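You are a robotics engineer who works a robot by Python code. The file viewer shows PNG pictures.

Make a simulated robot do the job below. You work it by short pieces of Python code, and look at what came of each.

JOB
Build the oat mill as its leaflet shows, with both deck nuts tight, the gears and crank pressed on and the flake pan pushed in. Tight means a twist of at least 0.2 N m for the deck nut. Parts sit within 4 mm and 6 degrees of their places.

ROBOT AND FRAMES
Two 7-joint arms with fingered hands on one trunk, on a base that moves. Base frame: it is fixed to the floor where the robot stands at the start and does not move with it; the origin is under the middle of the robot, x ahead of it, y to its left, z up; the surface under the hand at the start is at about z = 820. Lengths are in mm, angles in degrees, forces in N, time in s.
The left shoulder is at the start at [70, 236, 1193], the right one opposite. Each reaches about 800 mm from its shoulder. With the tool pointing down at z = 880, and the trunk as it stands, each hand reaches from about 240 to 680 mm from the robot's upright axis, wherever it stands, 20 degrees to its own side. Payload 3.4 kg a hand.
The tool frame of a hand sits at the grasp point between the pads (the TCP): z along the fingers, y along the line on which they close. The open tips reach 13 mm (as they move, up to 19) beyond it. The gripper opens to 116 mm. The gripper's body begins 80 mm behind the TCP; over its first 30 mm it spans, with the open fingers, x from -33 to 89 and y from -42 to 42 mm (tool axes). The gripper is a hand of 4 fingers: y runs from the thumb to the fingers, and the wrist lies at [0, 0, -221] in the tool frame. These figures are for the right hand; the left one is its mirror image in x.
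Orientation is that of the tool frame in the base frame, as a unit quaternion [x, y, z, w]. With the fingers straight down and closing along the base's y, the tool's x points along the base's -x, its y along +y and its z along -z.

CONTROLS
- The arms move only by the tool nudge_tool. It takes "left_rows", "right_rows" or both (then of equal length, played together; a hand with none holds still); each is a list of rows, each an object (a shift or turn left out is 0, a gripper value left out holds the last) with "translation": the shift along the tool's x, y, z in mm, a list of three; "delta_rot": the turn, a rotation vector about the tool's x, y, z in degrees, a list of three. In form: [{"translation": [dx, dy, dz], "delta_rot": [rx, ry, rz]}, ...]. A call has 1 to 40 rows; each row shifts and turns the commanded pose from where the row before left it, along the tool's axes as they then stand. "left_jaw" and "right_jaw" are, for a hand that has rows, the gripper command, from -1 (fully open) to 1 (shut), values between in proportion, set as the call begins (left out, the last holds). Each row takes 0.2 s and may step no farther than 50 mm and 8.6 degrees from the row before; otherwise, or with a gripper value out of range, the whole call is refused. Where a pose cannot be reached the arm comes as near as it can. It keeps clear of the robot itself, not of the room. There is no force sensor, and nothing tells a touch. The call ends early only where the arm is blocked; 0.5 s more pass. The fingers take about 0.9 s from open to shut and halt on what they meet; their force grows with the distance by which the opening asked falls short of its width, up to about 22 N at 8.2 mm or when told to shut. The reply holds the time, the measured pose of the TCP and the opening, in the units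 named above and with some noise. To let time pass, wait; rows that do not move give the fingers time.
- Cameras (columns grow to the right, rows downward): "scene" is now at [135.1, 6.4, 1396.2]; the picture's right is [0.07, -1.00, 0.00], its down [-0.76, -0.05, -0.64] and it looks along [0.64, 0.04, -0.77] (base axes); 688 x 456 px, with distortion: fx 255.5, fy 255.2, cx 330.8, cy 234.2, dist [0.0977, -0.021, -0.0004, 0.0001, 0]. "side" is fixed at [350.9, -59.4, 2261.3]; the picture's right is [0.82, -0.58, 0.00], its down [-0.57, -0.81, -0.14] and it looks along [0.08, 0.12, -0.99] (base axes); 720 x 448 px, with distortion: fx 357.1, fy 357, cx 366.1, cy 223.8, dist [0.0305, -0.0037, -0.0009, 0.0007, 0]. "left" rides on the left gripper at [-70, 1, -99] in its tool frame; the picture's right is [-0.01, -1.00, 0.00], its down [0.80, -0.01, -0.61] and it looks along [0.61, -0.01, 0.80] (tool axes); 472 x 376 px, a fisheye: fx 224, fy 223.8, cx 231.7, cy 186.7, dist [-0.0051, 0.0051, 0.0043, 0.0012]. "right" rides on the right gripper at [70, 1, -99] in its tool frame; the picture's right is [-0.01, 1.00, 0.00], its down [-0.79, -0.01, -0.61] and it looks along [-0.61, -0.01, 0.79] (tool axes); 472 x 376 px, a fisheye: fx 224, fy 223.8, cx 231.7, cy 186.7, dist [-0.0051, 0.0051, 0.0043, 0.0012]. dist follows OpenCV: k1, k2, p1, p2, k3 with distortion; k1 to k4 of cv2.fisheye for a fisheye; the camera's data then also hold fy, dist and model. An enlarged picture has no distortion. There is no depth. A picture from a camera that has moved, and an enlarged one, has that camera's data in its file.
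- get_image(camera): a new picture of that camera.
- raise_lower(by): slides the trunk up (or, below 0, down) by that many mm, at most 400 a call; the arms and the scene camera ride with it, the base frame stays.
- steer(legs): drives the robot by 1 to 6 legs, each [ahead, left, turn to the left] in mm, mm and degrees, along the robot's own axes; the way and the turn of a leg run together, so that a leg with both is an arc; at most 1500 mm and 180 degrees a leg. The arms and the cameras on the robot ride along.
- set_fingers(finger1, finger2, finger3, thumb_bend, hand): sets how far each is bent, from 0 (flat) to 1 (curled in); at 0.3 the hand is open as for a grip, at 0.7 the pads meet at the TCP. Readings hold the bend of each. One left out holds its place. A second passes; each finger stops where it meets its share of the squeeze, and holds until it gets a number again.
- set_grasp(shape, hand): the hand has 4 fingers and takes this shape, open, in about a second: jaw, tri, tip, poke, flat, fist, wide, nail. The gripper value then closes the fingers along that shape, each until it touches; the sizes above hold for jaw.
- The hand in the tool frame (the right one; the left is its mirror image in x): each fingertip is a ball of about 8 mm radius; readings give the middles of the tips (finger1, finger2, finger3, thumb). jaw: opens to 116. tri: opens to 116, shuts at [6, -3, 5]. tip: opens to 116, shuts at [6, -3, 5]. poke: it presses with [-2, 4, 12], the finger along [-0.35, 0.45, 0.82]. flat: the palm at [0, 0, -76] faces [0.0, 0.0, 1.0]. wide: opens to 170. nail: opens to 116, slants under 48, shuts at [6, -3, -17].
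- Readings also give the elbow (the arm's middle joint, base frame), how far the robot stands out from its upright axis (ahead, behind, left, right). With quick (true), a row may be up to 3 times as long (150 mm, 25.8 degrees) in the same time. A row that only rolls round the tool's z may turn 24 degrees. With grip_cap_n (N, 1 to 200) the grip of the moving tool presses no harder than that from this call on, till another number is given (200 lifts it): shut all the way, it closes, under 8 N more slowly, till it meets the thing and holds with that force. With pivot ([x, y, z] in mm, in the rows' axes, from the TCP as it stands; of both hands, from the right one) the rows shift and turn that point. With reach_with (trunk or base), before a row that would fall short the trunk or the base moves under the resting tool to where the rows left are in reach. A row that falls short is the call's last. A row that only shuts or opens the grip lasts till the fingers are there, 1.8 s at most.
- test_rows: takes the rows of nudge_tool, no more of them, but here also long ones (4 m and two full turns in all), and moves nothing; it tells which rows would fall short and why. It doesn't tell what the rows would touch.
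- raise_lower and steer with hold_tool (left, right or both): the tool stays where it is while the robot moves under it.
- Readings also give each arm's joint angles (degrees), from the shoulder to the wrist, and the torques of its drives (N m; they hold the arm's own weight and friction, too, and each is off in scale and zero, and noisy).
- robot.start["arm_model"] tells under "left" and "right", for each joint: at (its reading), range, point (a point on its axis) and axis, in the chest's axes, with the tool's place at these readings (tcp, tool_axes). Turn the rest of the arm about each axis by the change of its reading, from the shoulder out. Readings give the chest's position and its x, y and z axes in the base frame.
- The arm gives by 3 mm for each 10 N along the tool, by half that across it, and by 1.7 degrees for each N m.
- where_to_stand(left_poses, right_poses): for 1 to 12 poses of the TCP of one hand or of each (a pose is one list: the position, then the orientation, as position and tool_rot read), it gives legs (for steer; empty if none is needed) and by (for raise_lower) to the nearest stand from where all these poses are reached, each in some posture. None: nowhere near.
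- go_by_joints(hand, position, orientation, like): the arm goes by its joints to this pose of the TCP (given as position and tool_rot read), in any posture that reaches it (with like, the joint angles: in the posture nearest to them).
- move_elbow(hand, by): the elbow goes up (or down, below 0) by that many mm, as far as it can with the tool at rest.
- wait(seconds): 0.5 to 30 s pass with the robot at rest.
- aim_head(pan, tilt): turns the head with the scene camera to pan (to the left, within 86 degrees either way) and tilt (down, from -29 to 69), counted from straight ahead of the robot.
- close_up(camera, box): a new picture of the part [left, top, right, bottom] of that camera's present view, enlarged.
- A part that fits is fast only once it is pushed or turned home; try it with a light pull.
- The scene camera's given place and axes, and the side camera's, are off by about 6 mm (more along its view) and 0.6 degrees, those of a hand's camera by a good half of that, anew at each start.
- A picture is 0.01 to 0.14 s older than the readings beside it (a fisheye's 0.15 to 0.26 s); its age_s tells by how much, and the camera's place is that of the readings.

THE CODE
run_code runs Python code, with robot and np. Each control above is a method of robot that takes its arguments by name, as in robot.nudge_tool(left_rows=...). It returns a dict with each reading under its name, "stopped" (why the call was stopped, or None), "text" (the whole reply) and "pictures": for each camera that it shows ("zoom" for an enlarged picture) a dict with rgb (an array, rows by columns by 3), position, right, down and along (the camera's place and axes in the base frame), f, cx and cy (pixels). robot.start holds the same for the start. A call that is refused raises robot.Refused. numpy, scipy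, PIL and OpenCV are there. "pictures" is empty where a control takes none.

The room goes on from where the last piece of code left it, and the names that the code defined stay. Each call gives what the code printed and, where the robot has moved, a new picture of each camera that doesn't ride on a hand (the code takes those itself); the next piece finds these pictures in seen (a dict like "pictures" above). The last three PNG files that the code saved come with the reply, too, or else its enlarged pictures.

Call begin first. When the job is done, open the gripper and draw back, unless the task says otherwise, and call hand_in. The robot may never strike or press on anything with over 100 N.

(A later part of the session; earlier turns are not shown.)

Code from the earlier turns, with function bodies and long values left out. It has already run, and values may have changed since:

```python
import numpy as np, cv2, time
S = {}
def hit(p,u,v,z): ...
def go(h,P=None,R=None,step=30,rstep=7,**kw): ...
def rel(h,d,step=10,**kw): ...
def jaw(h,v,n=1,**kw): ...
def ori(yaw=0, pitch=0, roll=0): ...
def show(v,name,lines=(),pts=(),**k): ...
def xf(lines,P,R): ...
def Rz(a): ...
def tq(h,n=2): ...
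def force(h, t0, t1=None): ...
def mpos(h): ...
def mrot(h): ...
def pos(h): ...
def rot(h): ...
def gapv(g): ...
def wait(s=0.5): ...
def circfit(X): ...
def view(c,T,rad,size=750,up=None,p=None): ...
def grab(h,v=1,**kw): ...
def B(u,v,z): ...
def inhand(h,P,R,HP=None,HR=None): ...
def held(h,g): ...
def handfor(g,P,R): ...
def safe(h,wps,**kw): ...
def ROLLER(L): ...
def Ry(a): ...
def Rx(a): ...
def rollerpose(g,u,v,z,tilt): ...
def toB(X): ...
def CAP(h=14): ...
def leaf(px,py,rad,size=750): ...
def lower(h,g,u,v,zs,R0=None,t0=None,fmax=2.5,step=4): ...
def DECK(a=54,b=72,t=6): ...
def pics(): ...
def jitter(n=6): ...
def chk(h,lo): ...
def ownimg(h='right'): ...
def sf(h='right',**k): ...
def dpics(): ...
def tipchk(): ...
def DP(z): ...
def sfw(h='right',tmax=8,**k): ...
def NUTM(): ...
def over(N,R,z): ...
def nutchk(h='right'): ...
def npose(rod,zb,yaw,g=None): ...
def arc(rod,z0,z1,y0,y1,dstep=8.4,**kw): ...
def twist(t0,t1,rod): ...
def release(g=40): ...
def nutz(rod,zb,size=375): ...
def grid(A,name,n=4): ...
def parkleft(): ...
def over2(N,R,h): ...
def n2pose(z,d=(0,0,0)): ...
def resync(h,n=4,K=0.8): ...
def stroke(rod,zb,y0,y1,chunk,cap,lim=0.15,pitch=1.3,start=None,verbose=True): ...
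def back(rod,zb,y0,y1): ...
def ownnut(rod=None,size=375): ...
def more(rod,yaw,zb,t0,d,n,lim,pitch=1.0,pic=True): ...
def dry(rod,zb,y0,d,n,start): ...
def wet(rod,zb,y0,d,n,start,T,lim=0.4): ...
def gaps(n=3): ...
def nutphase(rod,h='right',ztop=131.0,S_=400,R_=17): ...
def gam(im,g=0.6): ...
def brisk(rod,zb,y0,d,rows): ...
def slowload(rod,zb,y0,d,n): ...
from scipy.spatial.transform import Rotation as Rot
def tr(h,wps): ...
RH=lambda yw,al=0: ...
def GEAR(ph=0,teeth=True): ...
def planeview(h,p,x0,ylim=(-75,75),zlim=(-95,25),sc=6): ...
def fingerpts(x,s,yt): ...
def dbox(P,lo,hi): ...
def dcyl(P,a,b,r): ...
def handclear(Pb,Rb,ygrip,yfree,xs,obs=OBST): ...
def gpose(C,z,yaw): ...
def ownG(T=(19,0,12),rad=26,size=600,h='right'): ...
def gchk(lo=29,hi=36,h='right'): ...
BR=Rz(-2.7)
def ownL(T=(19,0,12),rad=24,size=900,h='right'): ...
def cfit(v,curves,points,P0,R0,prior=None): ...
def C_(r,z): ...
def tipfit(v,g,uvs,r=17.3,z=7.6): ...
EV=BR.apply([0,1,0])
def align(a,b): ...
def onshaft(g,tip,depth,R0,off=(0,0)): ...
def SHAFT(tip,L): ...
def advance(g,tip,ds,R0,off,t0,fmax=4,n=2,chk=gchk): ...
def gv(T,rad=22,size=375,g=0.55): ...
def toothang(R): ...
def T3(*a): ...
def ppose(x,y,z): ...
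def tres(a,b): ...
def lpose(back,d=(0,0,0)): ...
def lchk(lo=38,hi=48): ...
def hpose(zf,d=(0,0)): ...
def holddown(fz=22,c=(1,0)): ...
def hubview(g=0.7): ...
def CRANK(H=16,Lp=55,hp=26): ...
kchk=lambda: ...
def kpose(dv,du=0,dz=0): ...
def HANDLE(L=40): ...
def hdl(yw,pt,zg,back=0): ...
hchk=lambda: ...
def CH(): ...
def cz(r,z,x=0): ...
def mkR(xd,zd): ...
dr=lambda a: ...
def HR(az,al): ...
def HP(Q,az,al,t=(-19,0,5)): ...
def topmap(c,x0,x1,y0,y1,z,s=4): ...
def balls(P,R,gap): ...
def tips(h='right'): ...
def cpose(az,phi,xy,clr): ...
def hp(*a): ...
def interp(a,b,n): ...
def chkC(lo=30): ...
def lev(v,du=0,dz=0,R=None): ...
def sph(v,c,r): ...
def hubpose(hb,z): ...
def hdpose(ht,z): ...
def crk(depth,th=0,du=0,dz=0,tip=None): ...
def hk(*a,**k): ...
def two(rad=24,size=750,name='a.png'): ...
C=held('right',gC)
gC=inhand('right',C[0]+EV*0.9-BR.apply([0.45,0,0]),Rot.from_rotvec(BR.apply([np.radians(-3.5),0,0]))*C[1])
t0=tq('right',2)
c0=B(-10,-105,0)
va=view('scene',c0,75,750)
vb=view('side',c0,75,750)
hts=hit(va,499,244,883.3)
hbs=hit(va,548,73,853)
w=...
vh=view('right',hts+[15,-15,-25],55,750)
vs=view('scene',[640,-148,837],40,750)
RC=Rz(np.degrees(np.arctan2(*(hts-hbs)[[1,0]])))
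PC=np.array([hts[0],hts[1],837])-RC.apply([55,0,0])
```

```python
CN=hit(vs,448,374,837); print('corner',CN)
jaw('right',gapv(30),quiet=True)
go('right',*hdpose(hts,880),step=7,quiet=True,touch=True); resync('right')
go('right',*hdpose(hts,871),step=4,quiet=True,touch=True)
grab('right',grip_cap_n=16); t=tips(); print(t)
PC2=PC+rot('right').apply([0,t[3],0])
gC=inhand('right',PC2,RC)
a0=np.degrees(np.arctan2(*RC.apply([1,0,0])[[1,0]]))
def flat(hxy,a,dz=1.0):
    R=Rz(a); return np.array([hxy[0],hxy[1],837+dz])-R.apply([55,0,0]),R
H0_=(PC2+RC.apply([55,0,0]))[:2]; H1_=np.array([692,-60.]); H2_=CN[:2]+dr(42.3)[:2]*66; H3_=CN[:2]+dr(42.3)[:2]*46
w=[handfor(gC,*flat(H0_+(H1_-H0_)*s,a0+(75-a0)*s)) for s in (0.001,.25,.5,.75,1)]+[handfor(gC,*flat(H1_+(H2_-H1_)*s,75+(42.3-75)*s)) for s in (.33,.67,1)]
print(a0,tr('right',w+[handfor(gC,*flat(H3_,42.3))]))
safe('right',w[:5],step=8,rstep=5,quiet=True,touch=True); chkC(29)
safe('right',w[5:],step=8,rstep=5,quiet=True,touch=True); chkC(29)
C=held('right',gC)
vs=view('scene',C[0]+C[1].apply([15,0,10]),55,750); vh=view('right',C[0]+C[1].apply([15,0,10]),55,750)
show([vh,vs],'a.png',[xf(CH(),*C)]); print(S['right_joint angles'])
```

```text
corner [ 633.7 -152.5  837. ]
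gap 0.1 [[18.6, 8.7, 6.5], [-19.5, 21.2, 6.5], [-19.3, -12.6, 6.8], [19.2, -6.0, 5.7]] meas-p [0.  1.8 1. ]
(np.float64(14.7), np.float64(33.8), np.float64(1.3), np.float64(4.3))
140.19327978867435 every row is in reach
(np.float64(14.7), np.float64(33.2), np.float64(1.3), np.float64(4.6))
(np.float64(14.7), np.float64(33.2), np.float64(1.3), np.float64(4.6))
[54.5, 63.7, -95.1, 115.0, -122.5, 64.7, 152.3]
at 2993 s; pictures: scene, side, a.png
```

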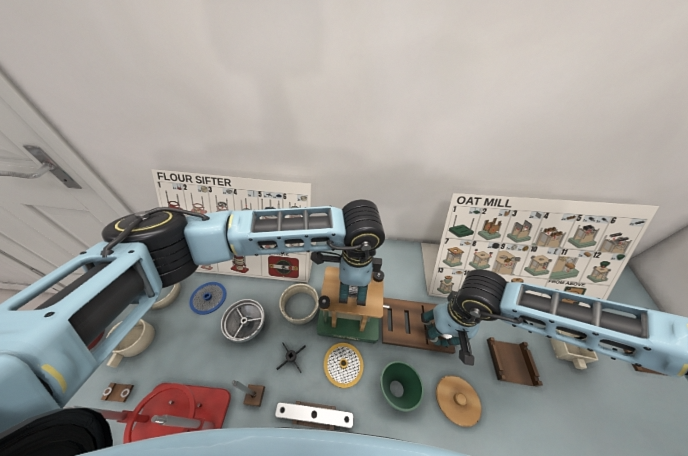

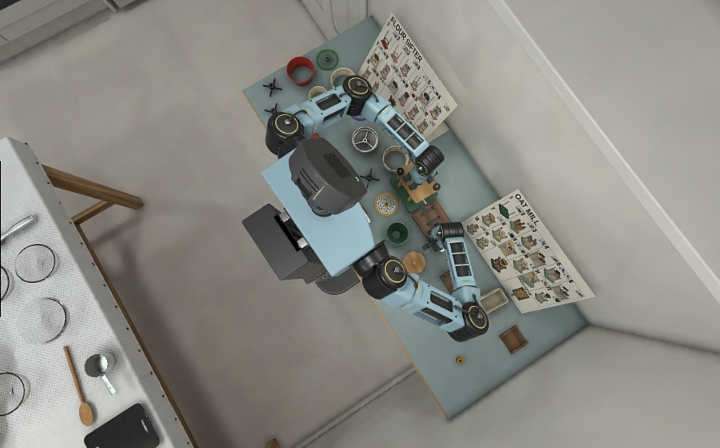

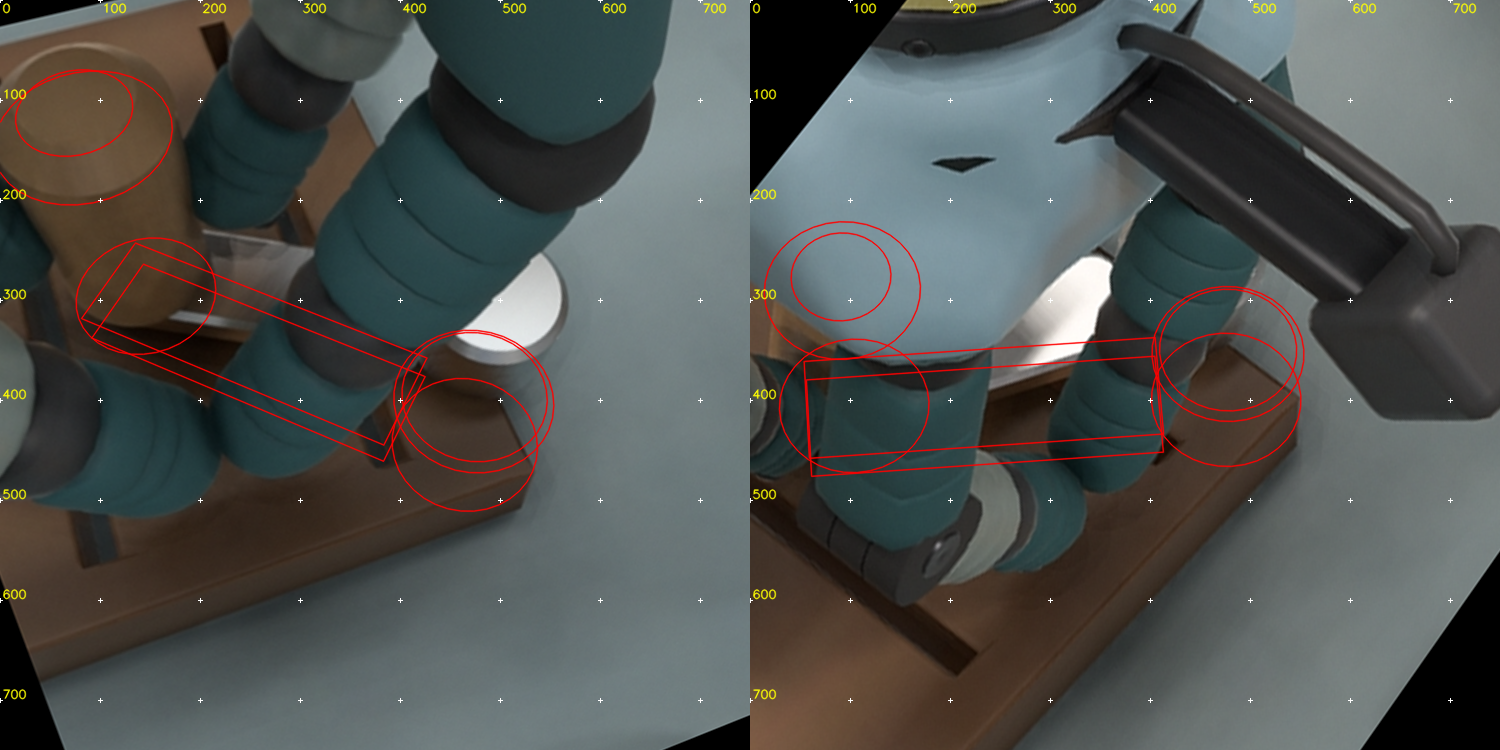

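```python
hb=hit(vh,503,297,853.5); ht=hit(vh,82,80,884); a=np.degrees(np.arctan2(*(ht-hb)[[1,0]])); print(hb,ht,a,np.linalg.norm((hb-ht)[:2]))
gC=inhand('right',np.array([hb[0],hb[1],838]),Rz(a))
w=[handfor(gC,*flat(H2_,44,0.5)),handfor(gC,*flat(CN[:2]+dr(42.3)[:2]*55,44,0.5))]
print(tr('right',w)); safe('right',w,step=5,rstep=3,quiet=True,touch=True); chkC(29)
C=held('right',gC)
vs=view('scene',C[0]+C[1].apply([10,0,10]),55,750); vh=view('right',C[0]+C[1].apply([15,0,10]),55,750)
RK=[np.array([CN+dr(-2.7)*60,CN,CN+dr(87.3)*60])]
show([vh,vs],'a.png',[xf(CH(),*C),RK]); print(S['right_joint angles'])
```

```text
[ 654.8 -156.2  853.5] [ 687.5 -110.3  884. ] 54.48857836070021 56.37496130098665
every row is in reach
(np.float64(14.7), np.float64(33.2), np.float64(1.3), np.float64(4.6))
[54.7, 65.3, -96.8, 117.6, -124.2, 64.0, 164.8]
at 2995 s; pictures: scene, side, a.png
```

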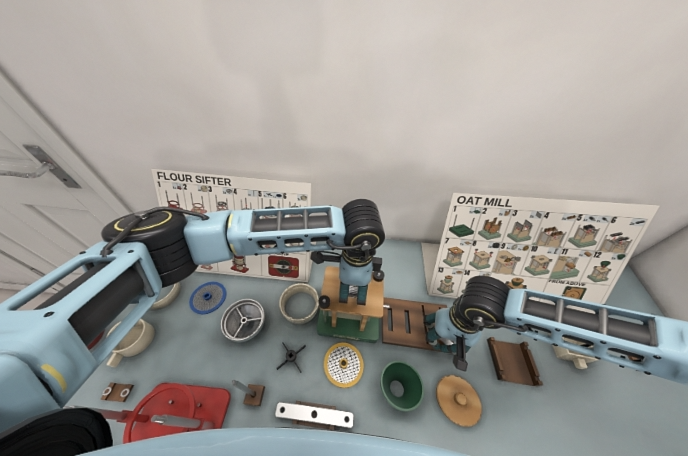

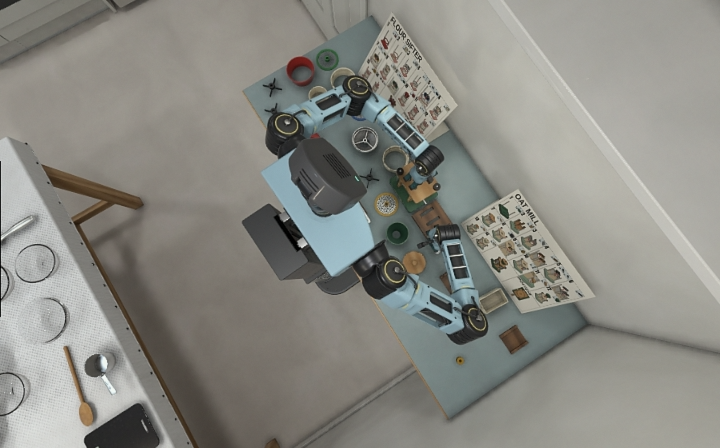

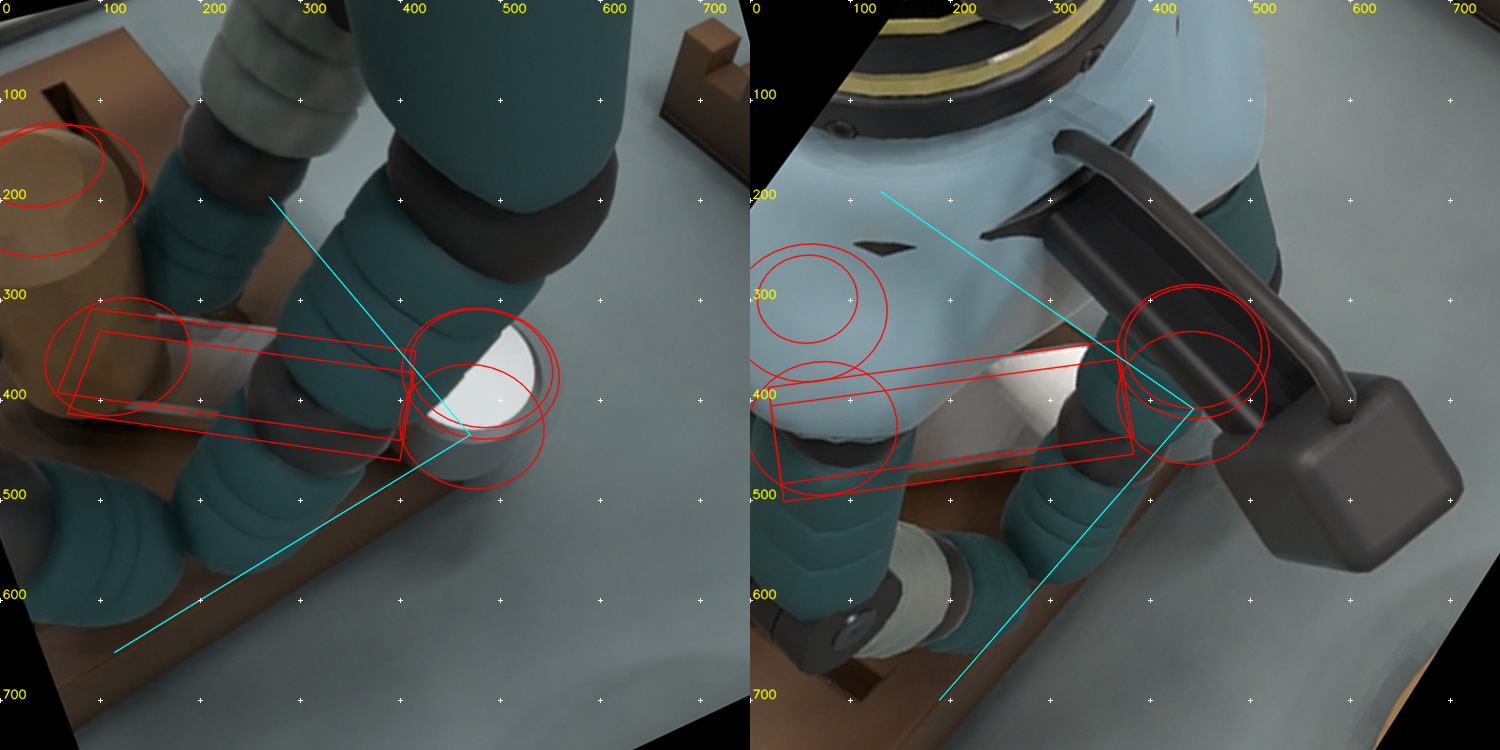

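```python
rel('right',-dr(43)*11+[0,0,-0.5],step=4,quiet=True,touch=True); chkC(29)
jaw('right',gapv(27),touch=True,quiet=True,grip_cap_n=200); wait(.6)
jaw('right',gapv(38),touch=True,quiet=True); wait(.6)
rel('right',[0,0,35],step=10,quiet=True)
hb0=CN-dr(43)*9
safe('right',[(np.r_[hb0[:2]+dr(43)[:2]*28,925],ori(20,0)),(np.r_[hb0[:2]+dr(43)[:2]*28,915],ori(43,0))],step=15,quiet=True)
resync('right')
c0=hb0+dr(43)*25+[0,0,12]
vh=view('right',c0,52,900); vs=view('scene',c0,52,600)
show(vh,'a.png',[xf(CH(),hb0,Rz(43)),RK]); show(vs,'b.png',[xf(CH(),hb0,Rz(43)),RK]); print(S['right_joint angles'])
```

```text
(np.float64(14.7), np.float64(33.2), np.float64(1.3), np.float64(4.6))
[58.9, 74.4, -95.0, 124.2, -118.4, 66.8, 103.4]
at 3005 s; pictures: scene, side, a.png, b.png
```

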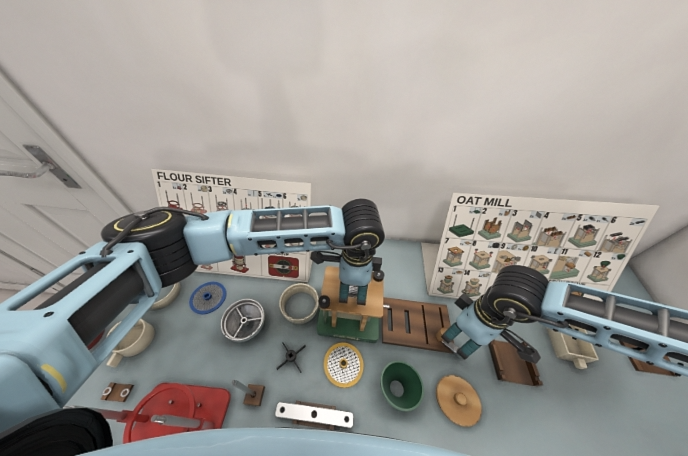

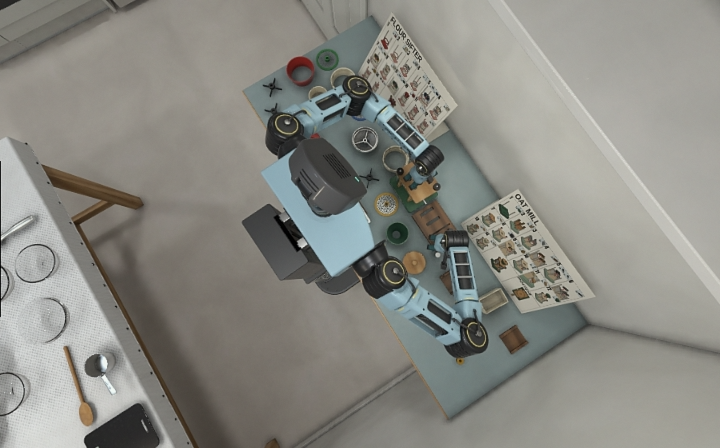

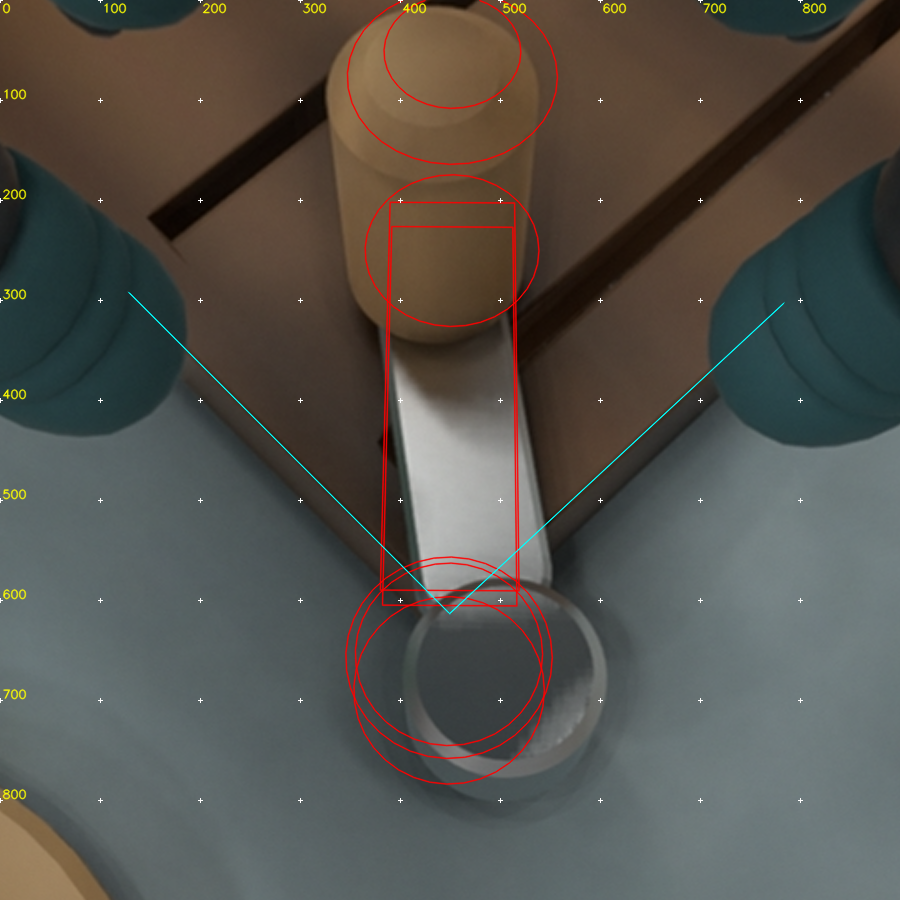

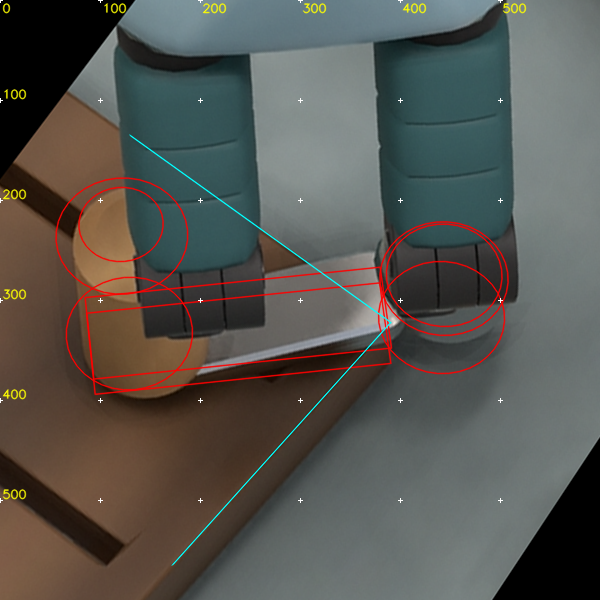

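```python
hb=hit(vh,505,672,853); ht=hit(vh,431,66,883.3); a=np.degrees(np.arctan2(*(ht-hb)[[1,0]])); print(hb,ht,a,np.linalg.norm((hb-ht)[:2]))
PC=np.array([hb[0],hb[1],837]); RC=Rz(a)
e1=[hit(vh,185,380,837),hit(vh,385,578,837)]; e2=[hit(vh,720,400,837),hit(vh,550,555,837)]
toR=lambda X:Rz(2.7).apply(np.array(X)-CN)
print([toR(e) for e in e1+e2])
for y in (16,-16,23,-23): print(y,toR(PC+RC.apply([10.2,y,0])))
print('com',toR(PC+RC.apply([23,0,0])))
def ypose(dz=0,dx=0,tilt=12):
    R=RC*ori(0,-tilt); return PC+RC.apply([10.4+dx,0,3+dz])-R.apply([19,0,5]),R
P,R=ypose(); print(RC.inv().apply(P+R.apply([-19,0,5])-PC),RC.inv().apply(P+R.apply([-19,0,13.5])-PC),'cam',P+R.apply([97,0,-85]))
print(tr('right',[ypose(55),ypose(0)]))
```

```text
[ 629.6 -164.6  853. ] [ 664.5 -120.9  883.3] 51.38019855782462 55.84325186369717
[array([-2.9, 45.2, -0. ]), array([-2.5,  8.5, -0. ]), array([43.8, -3.6, -0. ]), array([13.8, -3.2, -0. ])]
16 [-10.5   5.4  -0. ]
-16 [ 15.4 -13.3  -0. ]
23 [-16.1   9.6  -0. ]
-23 [ 21.1 -17.4  -0. ]
com [10.   6.4 -0. ]
[47.6  0.  10.9] [49.3  0.   2.6] cam [ 576.8 -230.7  911.8]
every row is in reach
at 3005 s; pictures: scene, side
```

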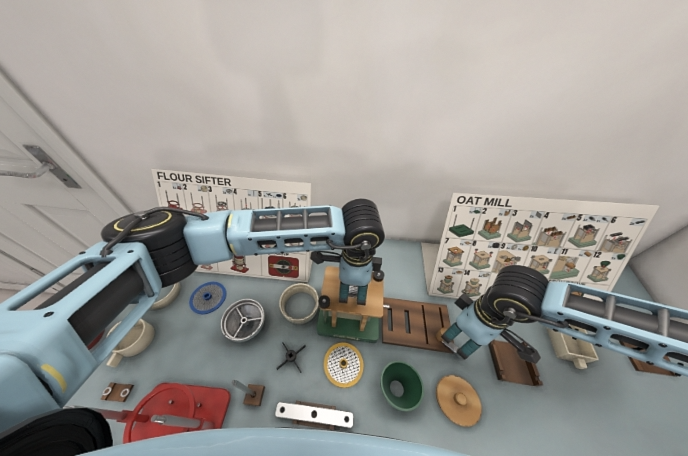

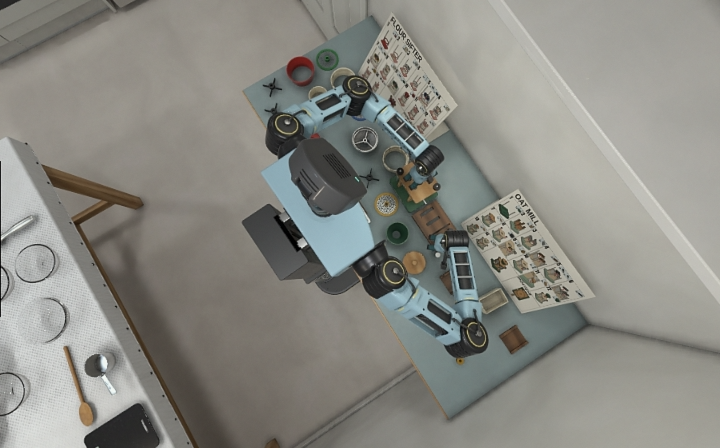

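```python
jaw('right',gapv(32),quiet=True)
safe('right',[ypose(55,.6),ypose(25,.6)],step=10,rstep=4,quiet=True); resync('right',n=2)
go('right',*ypose(12,.6),step=5,quiet=True,touch=True); t0=tq('right',2); resync('right',n=2)
go('right',*ypose(4,.6),step=4,quiet=True,touch=True); wait(.5); print(force('right',t0,tq('right',1)),mpos('right')-pos('right'))
va=ownG((0,0,0),52,1000)
BL=[sph(va,mpos('right')+mrot('right').apply(t),8) for t in S['right_fingertips']]
show([va],'a.png',[xf(CH(),PC,RC),BL,RK]); print(S['right_joint angles'])
```

```text
(array([ 0.2, -0.1, -0.4]), 0.01) [-0.7  0.3  0.9]
[53.8, 75.4, -102.9, 117.1, -127.4, 42.0, 94.8]
at 3015 s; pictures: scene, side, a.png
```

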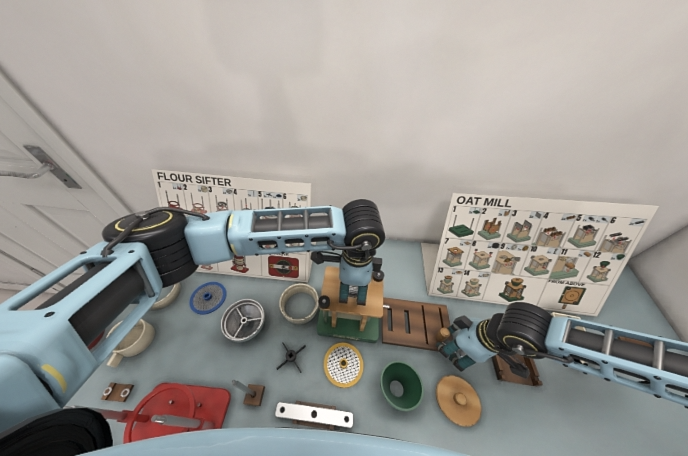

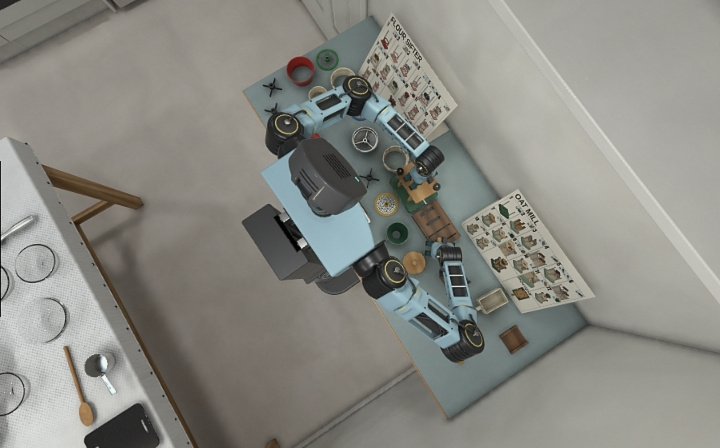

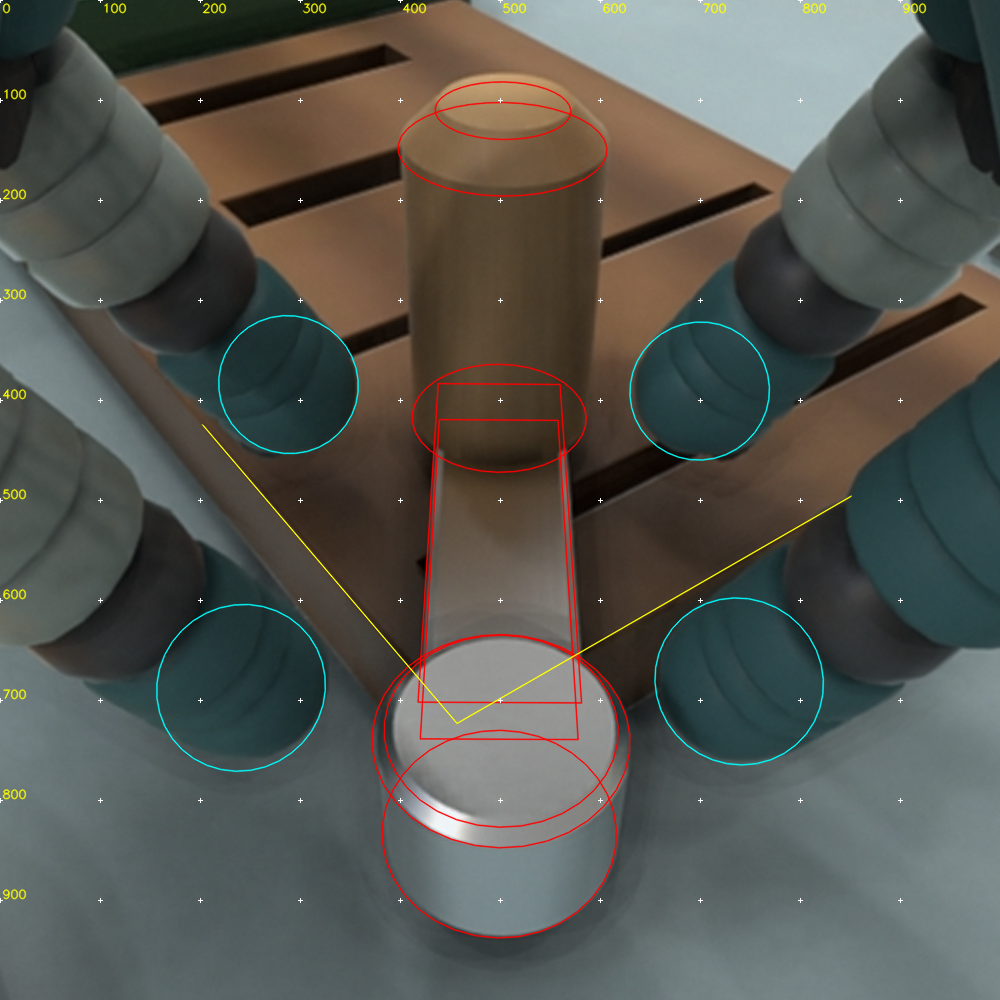

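```python
go('right',*ypose(-0.6,.9),step=3,quiet=True,touch=True); wait(.5); print(force('right',t0,tq('right',1)),mpos('right')-pos('right'))
gC=inhand('right',PC,RC,mpos('right'),mrot('right')); print(gC[0], RC.inv().apply(mpos('right')+mrot('right').apply([19,0,5])-PC))
grab('right',grip_cap_n=18); print(tips())
rel('right',[0,0,10],step=5,touch=True,quiet=True); print(tips())
vb=ownG((0,0,0),55,750)
for i in range(3): wait(2); print(tips(),S['right_fingertips'])
vc=ownG((0,0,0),55,750)
show([vb,vc],'a.png',[xf(CH(),mpos('right')+mrot('right').apply(gC[0]),mrot('right')*gC[1])])
```

```text
(array([-0. ,  0.1, -0.5]), 0.0) [0.5 0.  1. ]
[31.1  0.3  5.9] [11.6 -0.4  3.4]
gap 0.0 [[18.6, 15.2, 7.9], [-18.7, 16.5, 7.8], [-19.7, -12.1, 5.8], [17.0, -13.4, 6.4]] meas-p [-0.3 -1.3  1.4]
(np.float64(28.6), np.float64(28.6), np.float64(0.9), np.float64(2.2))
(np.float64(28.6), np.float64(28.6), np.float64(0.9), np.float64(2.2))
(np.float64(28.6), np.float64(28.6), np.float64(2.3), np.float64(2.2)) [[18.7, 16.6, 8.8], [-18.7, 16.5, 7.8], [-19.7, -12.1, 5.8], [17.7, -12.0, 7.1]]
(np.float64(28.6), np.float64(23.0), np.float64(2.3), np.float64(1.8)) [[18.7, 16.6, 8.8], [-19.2, 13.3, 6.6], [-19.3, -9.7, 6.2], [17.7, -12.0, 7.1]]
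(np.float64(28.6), np.float64(16.2), np.float64(2.3), np.float64(2.1)) [[18.7, 16.6, 8.8], [-19.1, 10.2, 5.2], [-18.7, -6.0, 4.3], [17.7, -12.0, 7.1]]
at 3026 s; pictures: scene, side, a.png
```

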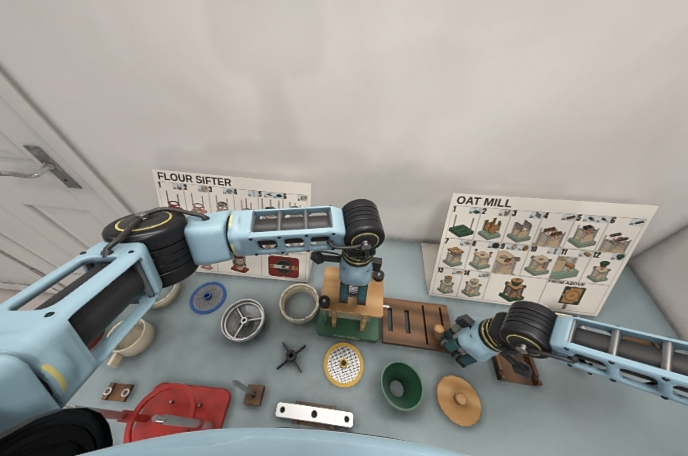

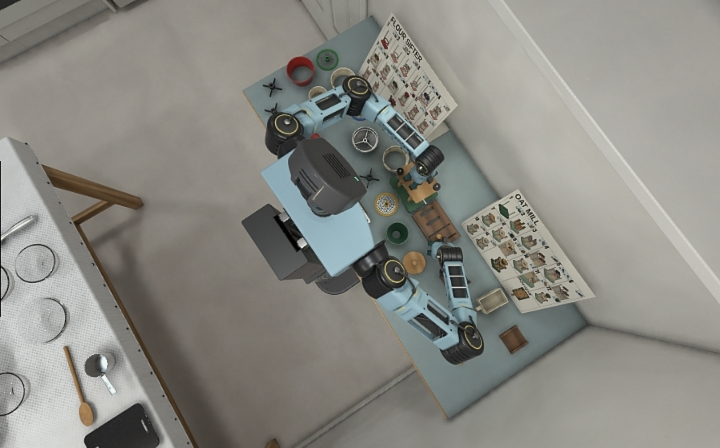

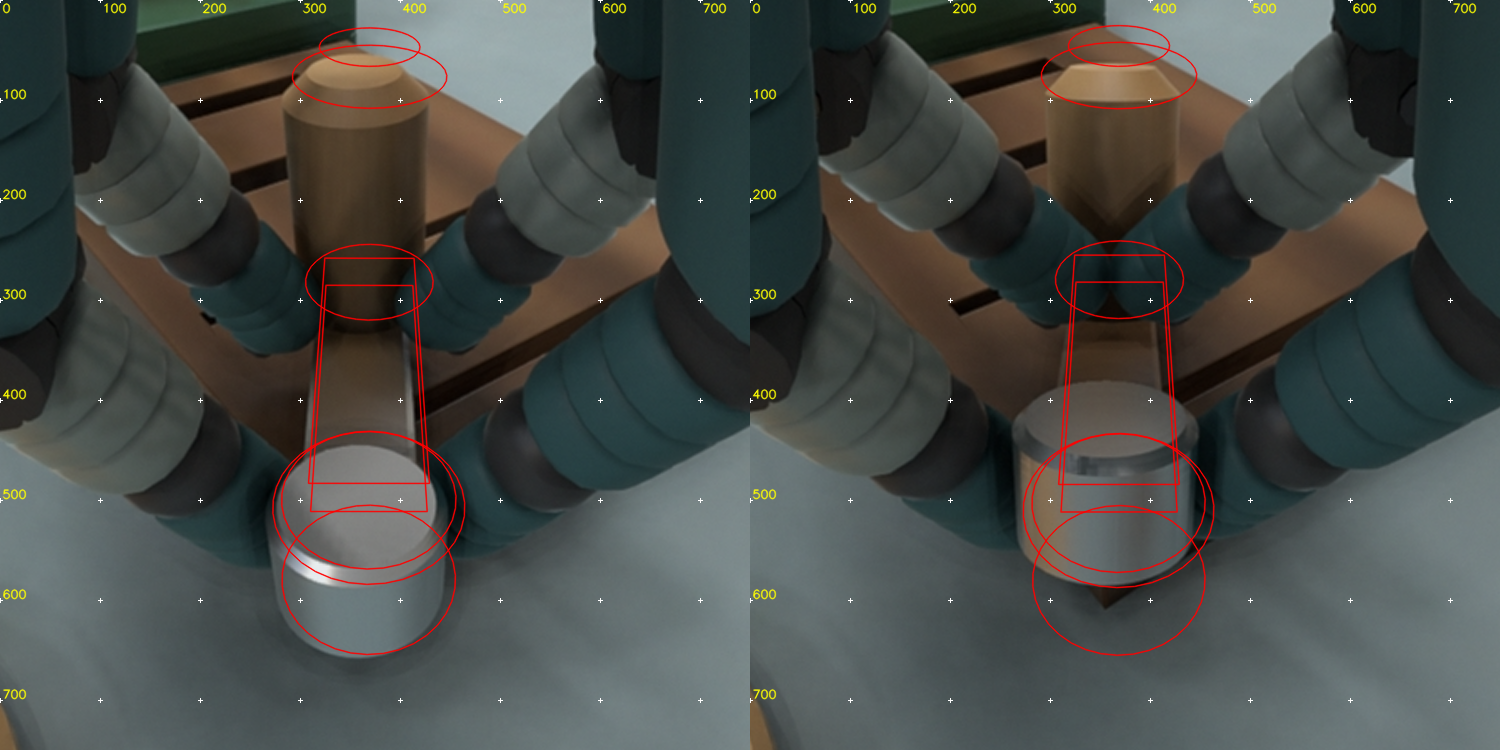

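```python
print(tips())
t0=tq('right',2)
rel('right',Rz(-2.7).apply([-3,-1.7,0])+[0,0,-5],step=4,touch=True,quiet=True); print(tips(),force('right',t0,tq('right',1)))
rel('right',[0,0,-3.5],step=4,touch=True,quiet=True); print(tips(),force('right',t0,tq('right',1)))
vb=ownG((0,0,0),55,750)
jaw('right',gapv(32),touch=True,quiet=True,grip_cap_n=200); wait(1.0)
rel('right',[0,0,8],step=4,touch=True,quiet=True); resync('right')
va=ownG((0,0,0),52,1000)
show([vb],'b.png')
show([va],'a.png',[xf(CH(),PC,RC),RK])
```

```text
(np.float64(28.6), np.float64(16.2), np.float64(2.3), np.float64(2.1))
(np.float64(24.5), np.float64(16.7), np.float64(1.1), np.float64(1.8)) (array([-2.3, -2.5, -4. ]), -0.01)
(np.float64(23.6), np.float64(16.0), np.float64(1.4), np.float64(1.5)) (array([ 0.1, -1. , -6.9]), 0.01)
at 3035 s; pictures: scene, side, b.png, a.png
```

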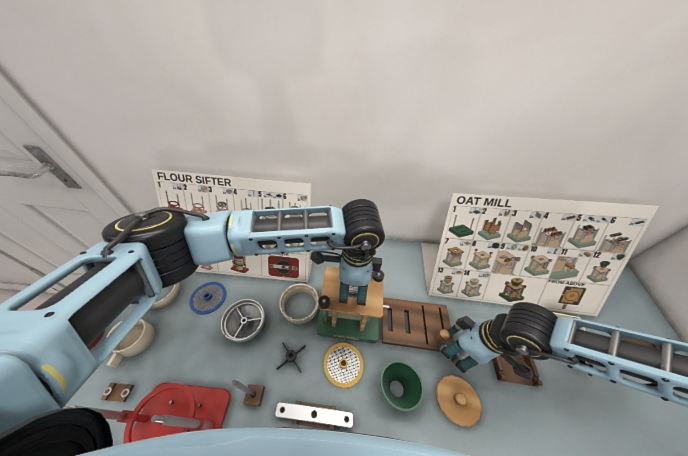

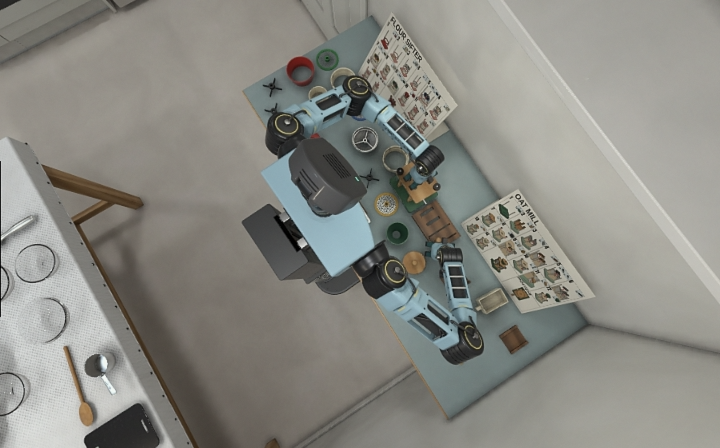

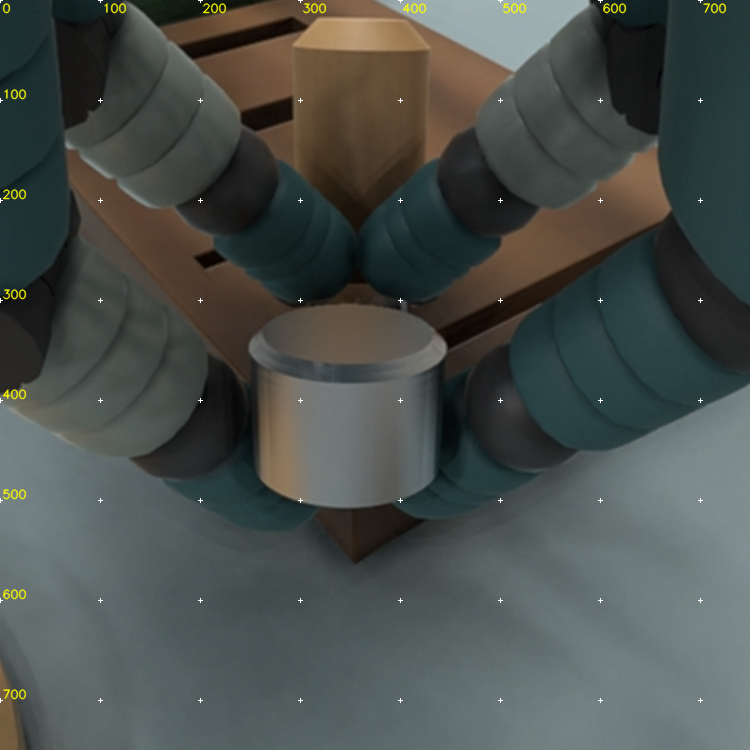

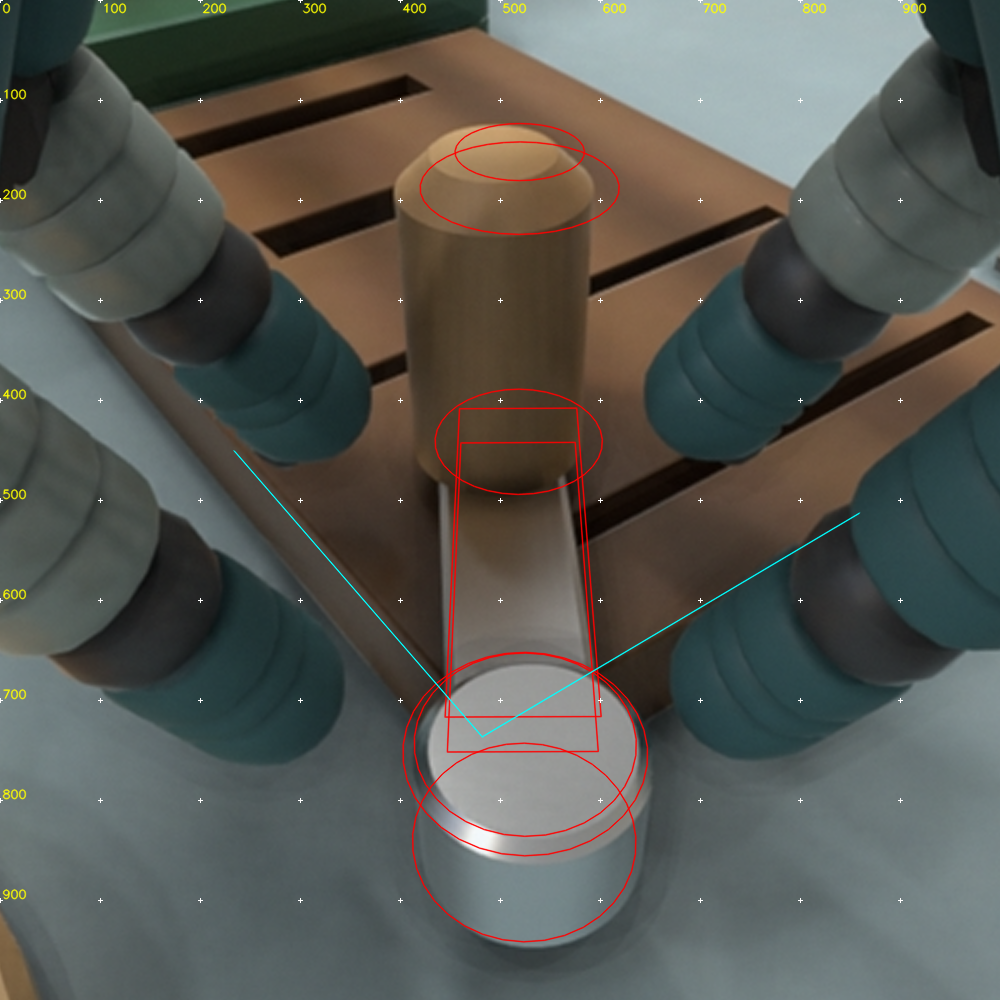

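```python
hb=hit(va,533,752,853); ht=hit(va,494,152,883.3); a=np.degrees(np.arctan2(*(ht-hb)[[1,0]])); print(hb,ht,a,np.linalg.norm((hb-ht)[:2]))
PC=np.array([hb[0],hb[1],837]); RC=Rz(a)
print([toR(hit(va,*q,837)) for q in [(250,480),(390,640),(610,655),(680,615)]])
for x in (10.2,18.3):
    for y in (16,-16): print(x,y,toR(PC+RC.apply([x,y,0])))
print('com',toR(PC+RC.apply([19.3,0,0])),toR(PC+RC.apply([23,0,0])))
```

```text
[ 629.2 -166.3  853. ] [ 661.6 -120.2  883.3] 54.89091778617659 56.31792798956213
[array([-1. , 52.9, -0. ]), array([-0.8, 17.5, -0. ]), array([18.4,  0.6, -0. ]), array([29.1,  0.4, -0. ])]
10.2 16 [-11.9   3.3  -0. ]
10.2 -16 [ 15.1 -13.9  -0. ]
18.3 16 [-7.5 10.1 -0. ]
18.3 -16 [19.5 -7.  -0. ]
com [ 6.5  2.4 -0. ] [ 8.5  5.5 -0. ]
at 3035 s; pictures: none, as the robot has not moved
```

```python
go('right',*ypose(9,7.3),step=4,rstep=2,quiet=True,touch=True); resync('right',n=3); t0=tq('right',2)
go('right',*ypose(2.0,7.3),step=4,quiet=True,touch=True); wait(.5); print(force('right',t0,tq('right',1)),mpos('right')-pos('right'))
for t in ([19,0,5],[-19,0,5]): print(RC.inv().apply(mpos('right')+mrot('right').apply(t)-PC))
va=ownG((0,0,0),52,1000)
BL=[sph(va,mpos('right')+mrot('right').apply(t),8) for t in S['right_fingertips']]
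show([va],'a.png',[xf(CH(),PC,RC),BL,RK])
```

```text
(array([ 0. , -0.1,  0.4]), 0.03) [-0.3 -0.3 -1.8]
[17.3  0.   3.1]
[54.5  0.1 11.1]
at 3041 s; pictures: scene, side, a.png
```

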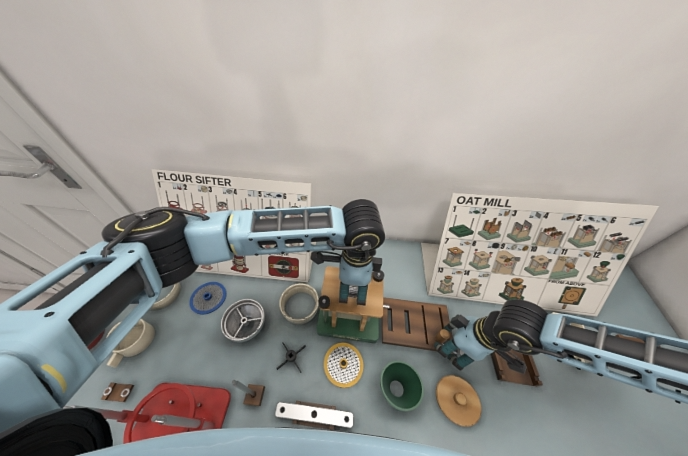

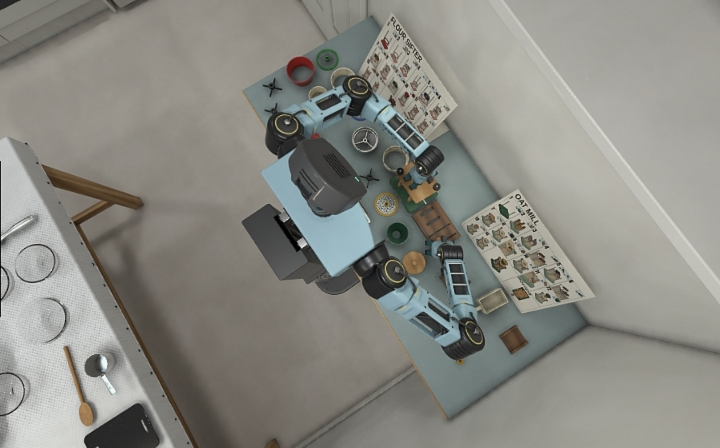

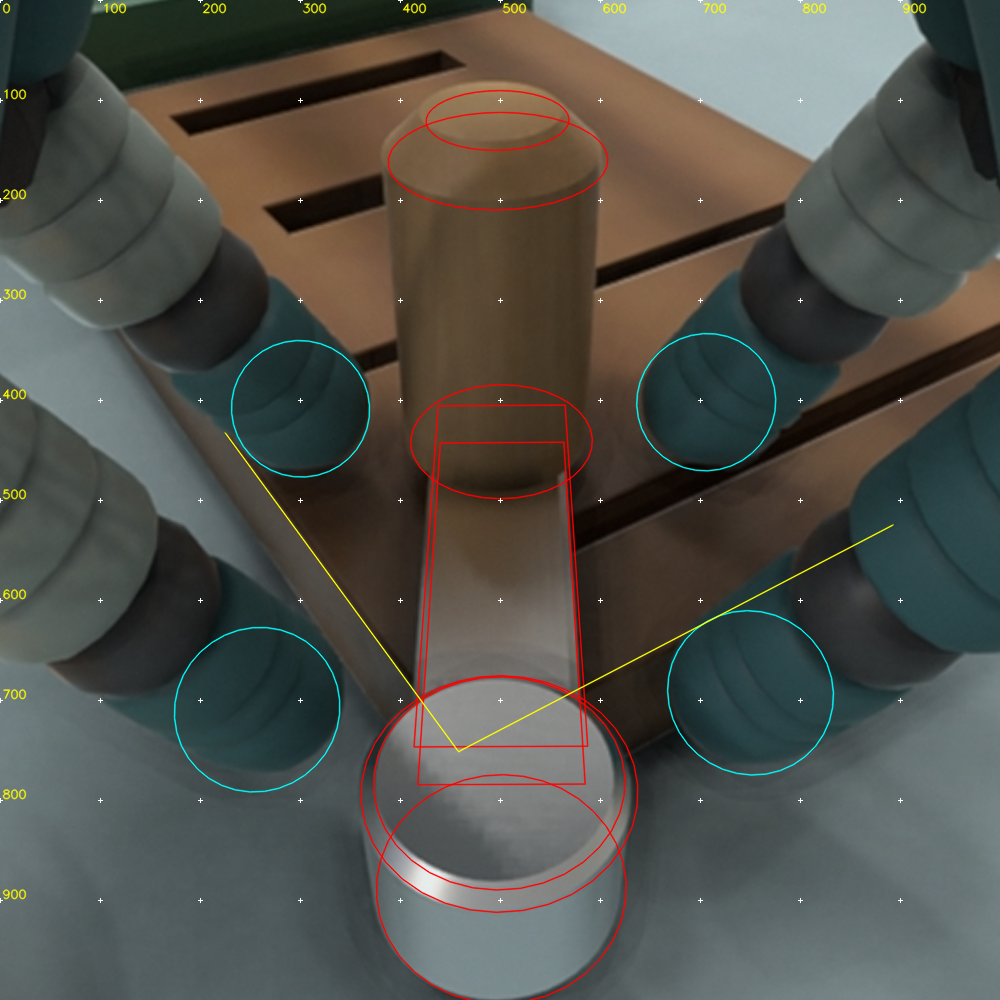

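```python
t0=tq('right',3); P0_=pos('right').copy(); Fs=[]
for dz in (-1.5,-2.5,-3.5,-4.5,-5.5):
    go('right',P0_+[0,0,dz],None,step=3,quiet=True,touch=True); F,tw=force('right',t0,tq('right',2)); print(dz,F,RC.inv().apply(mpos('right')+mrot('right').apply([-19,0,5])-PC)); Fs.append(F[2])
    if F[2]<-3: break
```

```text
-1.5 [-0.2 -0.2  1.1] [54.7 -0.6  9.3]
-2.5 [-0.1  0.1  0.3] [55.   1.1  8.4]
-3.5 [ 0.1  0.4 -0.2] [54.9  0.7  8.2]
-4.5 [ 0.8  0.4 -2.7] [55.2  0.8  8. ]
-5.5 [ 1.2  0.5 -5.6] [55.4  0.9  7.8]
at 3051 s; pictures: scene, side
```

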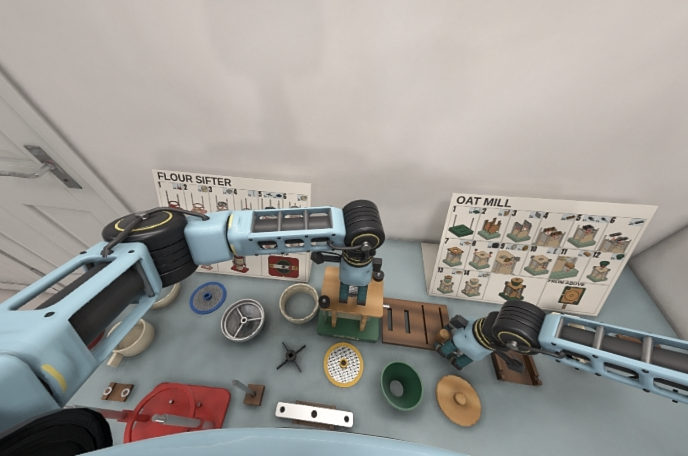

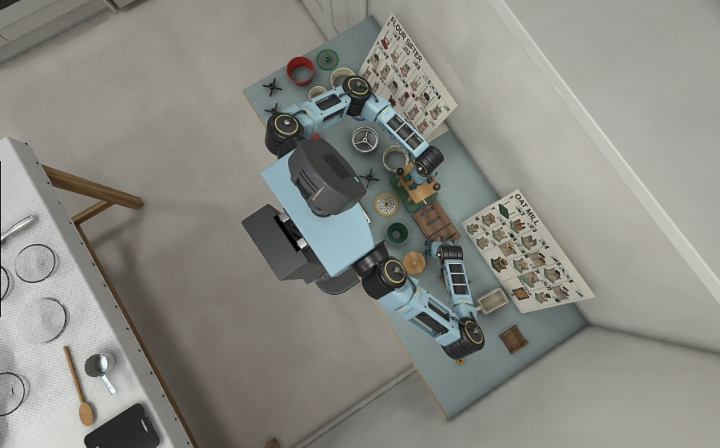

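```python
go('right',P0_+[0,0,2.0],None,step=3,quiet=True,touch=True); wait(.5)
m=RC.inv().apply(mpos('right')+mrot('right').apply([-19,0,5])-PC); print(m)
go('right',pos('right')+RC.apply([55.3-m[0],0.3-m[1],13.3-m[2]]),None,step=3,quiet=True,touch=True); wait(.5)
print(RC.inv().apply(mpos('right')+mrot('right').apply([-19,0,5])-PC))
gC=inhand('right',PC,RC,mpos('right'),mrot('right')); print(gC[0])
va=ownG((0,0,0),55,750); show([va],'b.png',[xf(CH(),PC,RC)])
grab('right',grip_cap_n=15); print(tips())
rel('right',[0,0,8]+dr(a)*5,step=5,touch=True,quiet=True); print(tips())
vb=ownG((0,0,0),55,750)
for i in range(4): wait(2); print(tips(),S['right_fingertips'])
vc=ownG((0,0,0),55,750)
show([vb,vc],'a.png',[xf(CH(),mpos('right')+mrot('right').apply(gC[0]),mrot('right')*gC[1])])
```

```text
[55.5 -0.4 12.8]
[55.   0.7 13.3]
[37.6 -0.6  6.8]
gap 1.3 [[19.7, 11.9, 5.9], [-19.3, 15.8, 6.7], [-18.6, -15.9, 7.3], [18.1, -8.0, 3.7]] meas-p [1.1 0.4 3.7]
(np.float64(19.9), np.float64(31.7), np.float64(2.0), np.float64(-0.0))
(np.float64(15.5), np.float64(32.2), np.float64(1.2), np.float64(0.2))
(np.float64(15.5), np.float64(33.5), np.float64(1.2), np.float64(0.9)) [[19.1, 9.0, 5.2], [-18.9, 17.6, 6.2], [-18.6, -15.9, 7.3], [18.8, -6.5, 4.0]]
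(np.float64(15.5), np.float64(33.5), np.float64(1.2), np.float64(0.9)) [[19.1, 9.0, 5.2], [-18.9, 17.6, 6.2], [-18.6, -15.9, 7.3], [18.8, -6.5, 4.0]]
(np.float64(15.5), np.float64(33.5), np.float64(1.2), np.float64(0.9)) [[19.1, 9.0, 5.2], [-18.9, 17.6, 6.2], [-18.6, -15.9, 7.3], [18.8, -6.5, 4.0]]
(np.float64(15.5), np.float64(33.5), np.float64(1.2), np.float64(0.9)) [[19.1, 9.0, 5.2], [-18.9, 17.6, 6.2], [-18.6, -15.9, 7.3], [18.8, -6.5, 4.0]]
at 3065 s; pictures: scene, side, b.png, a.png
```

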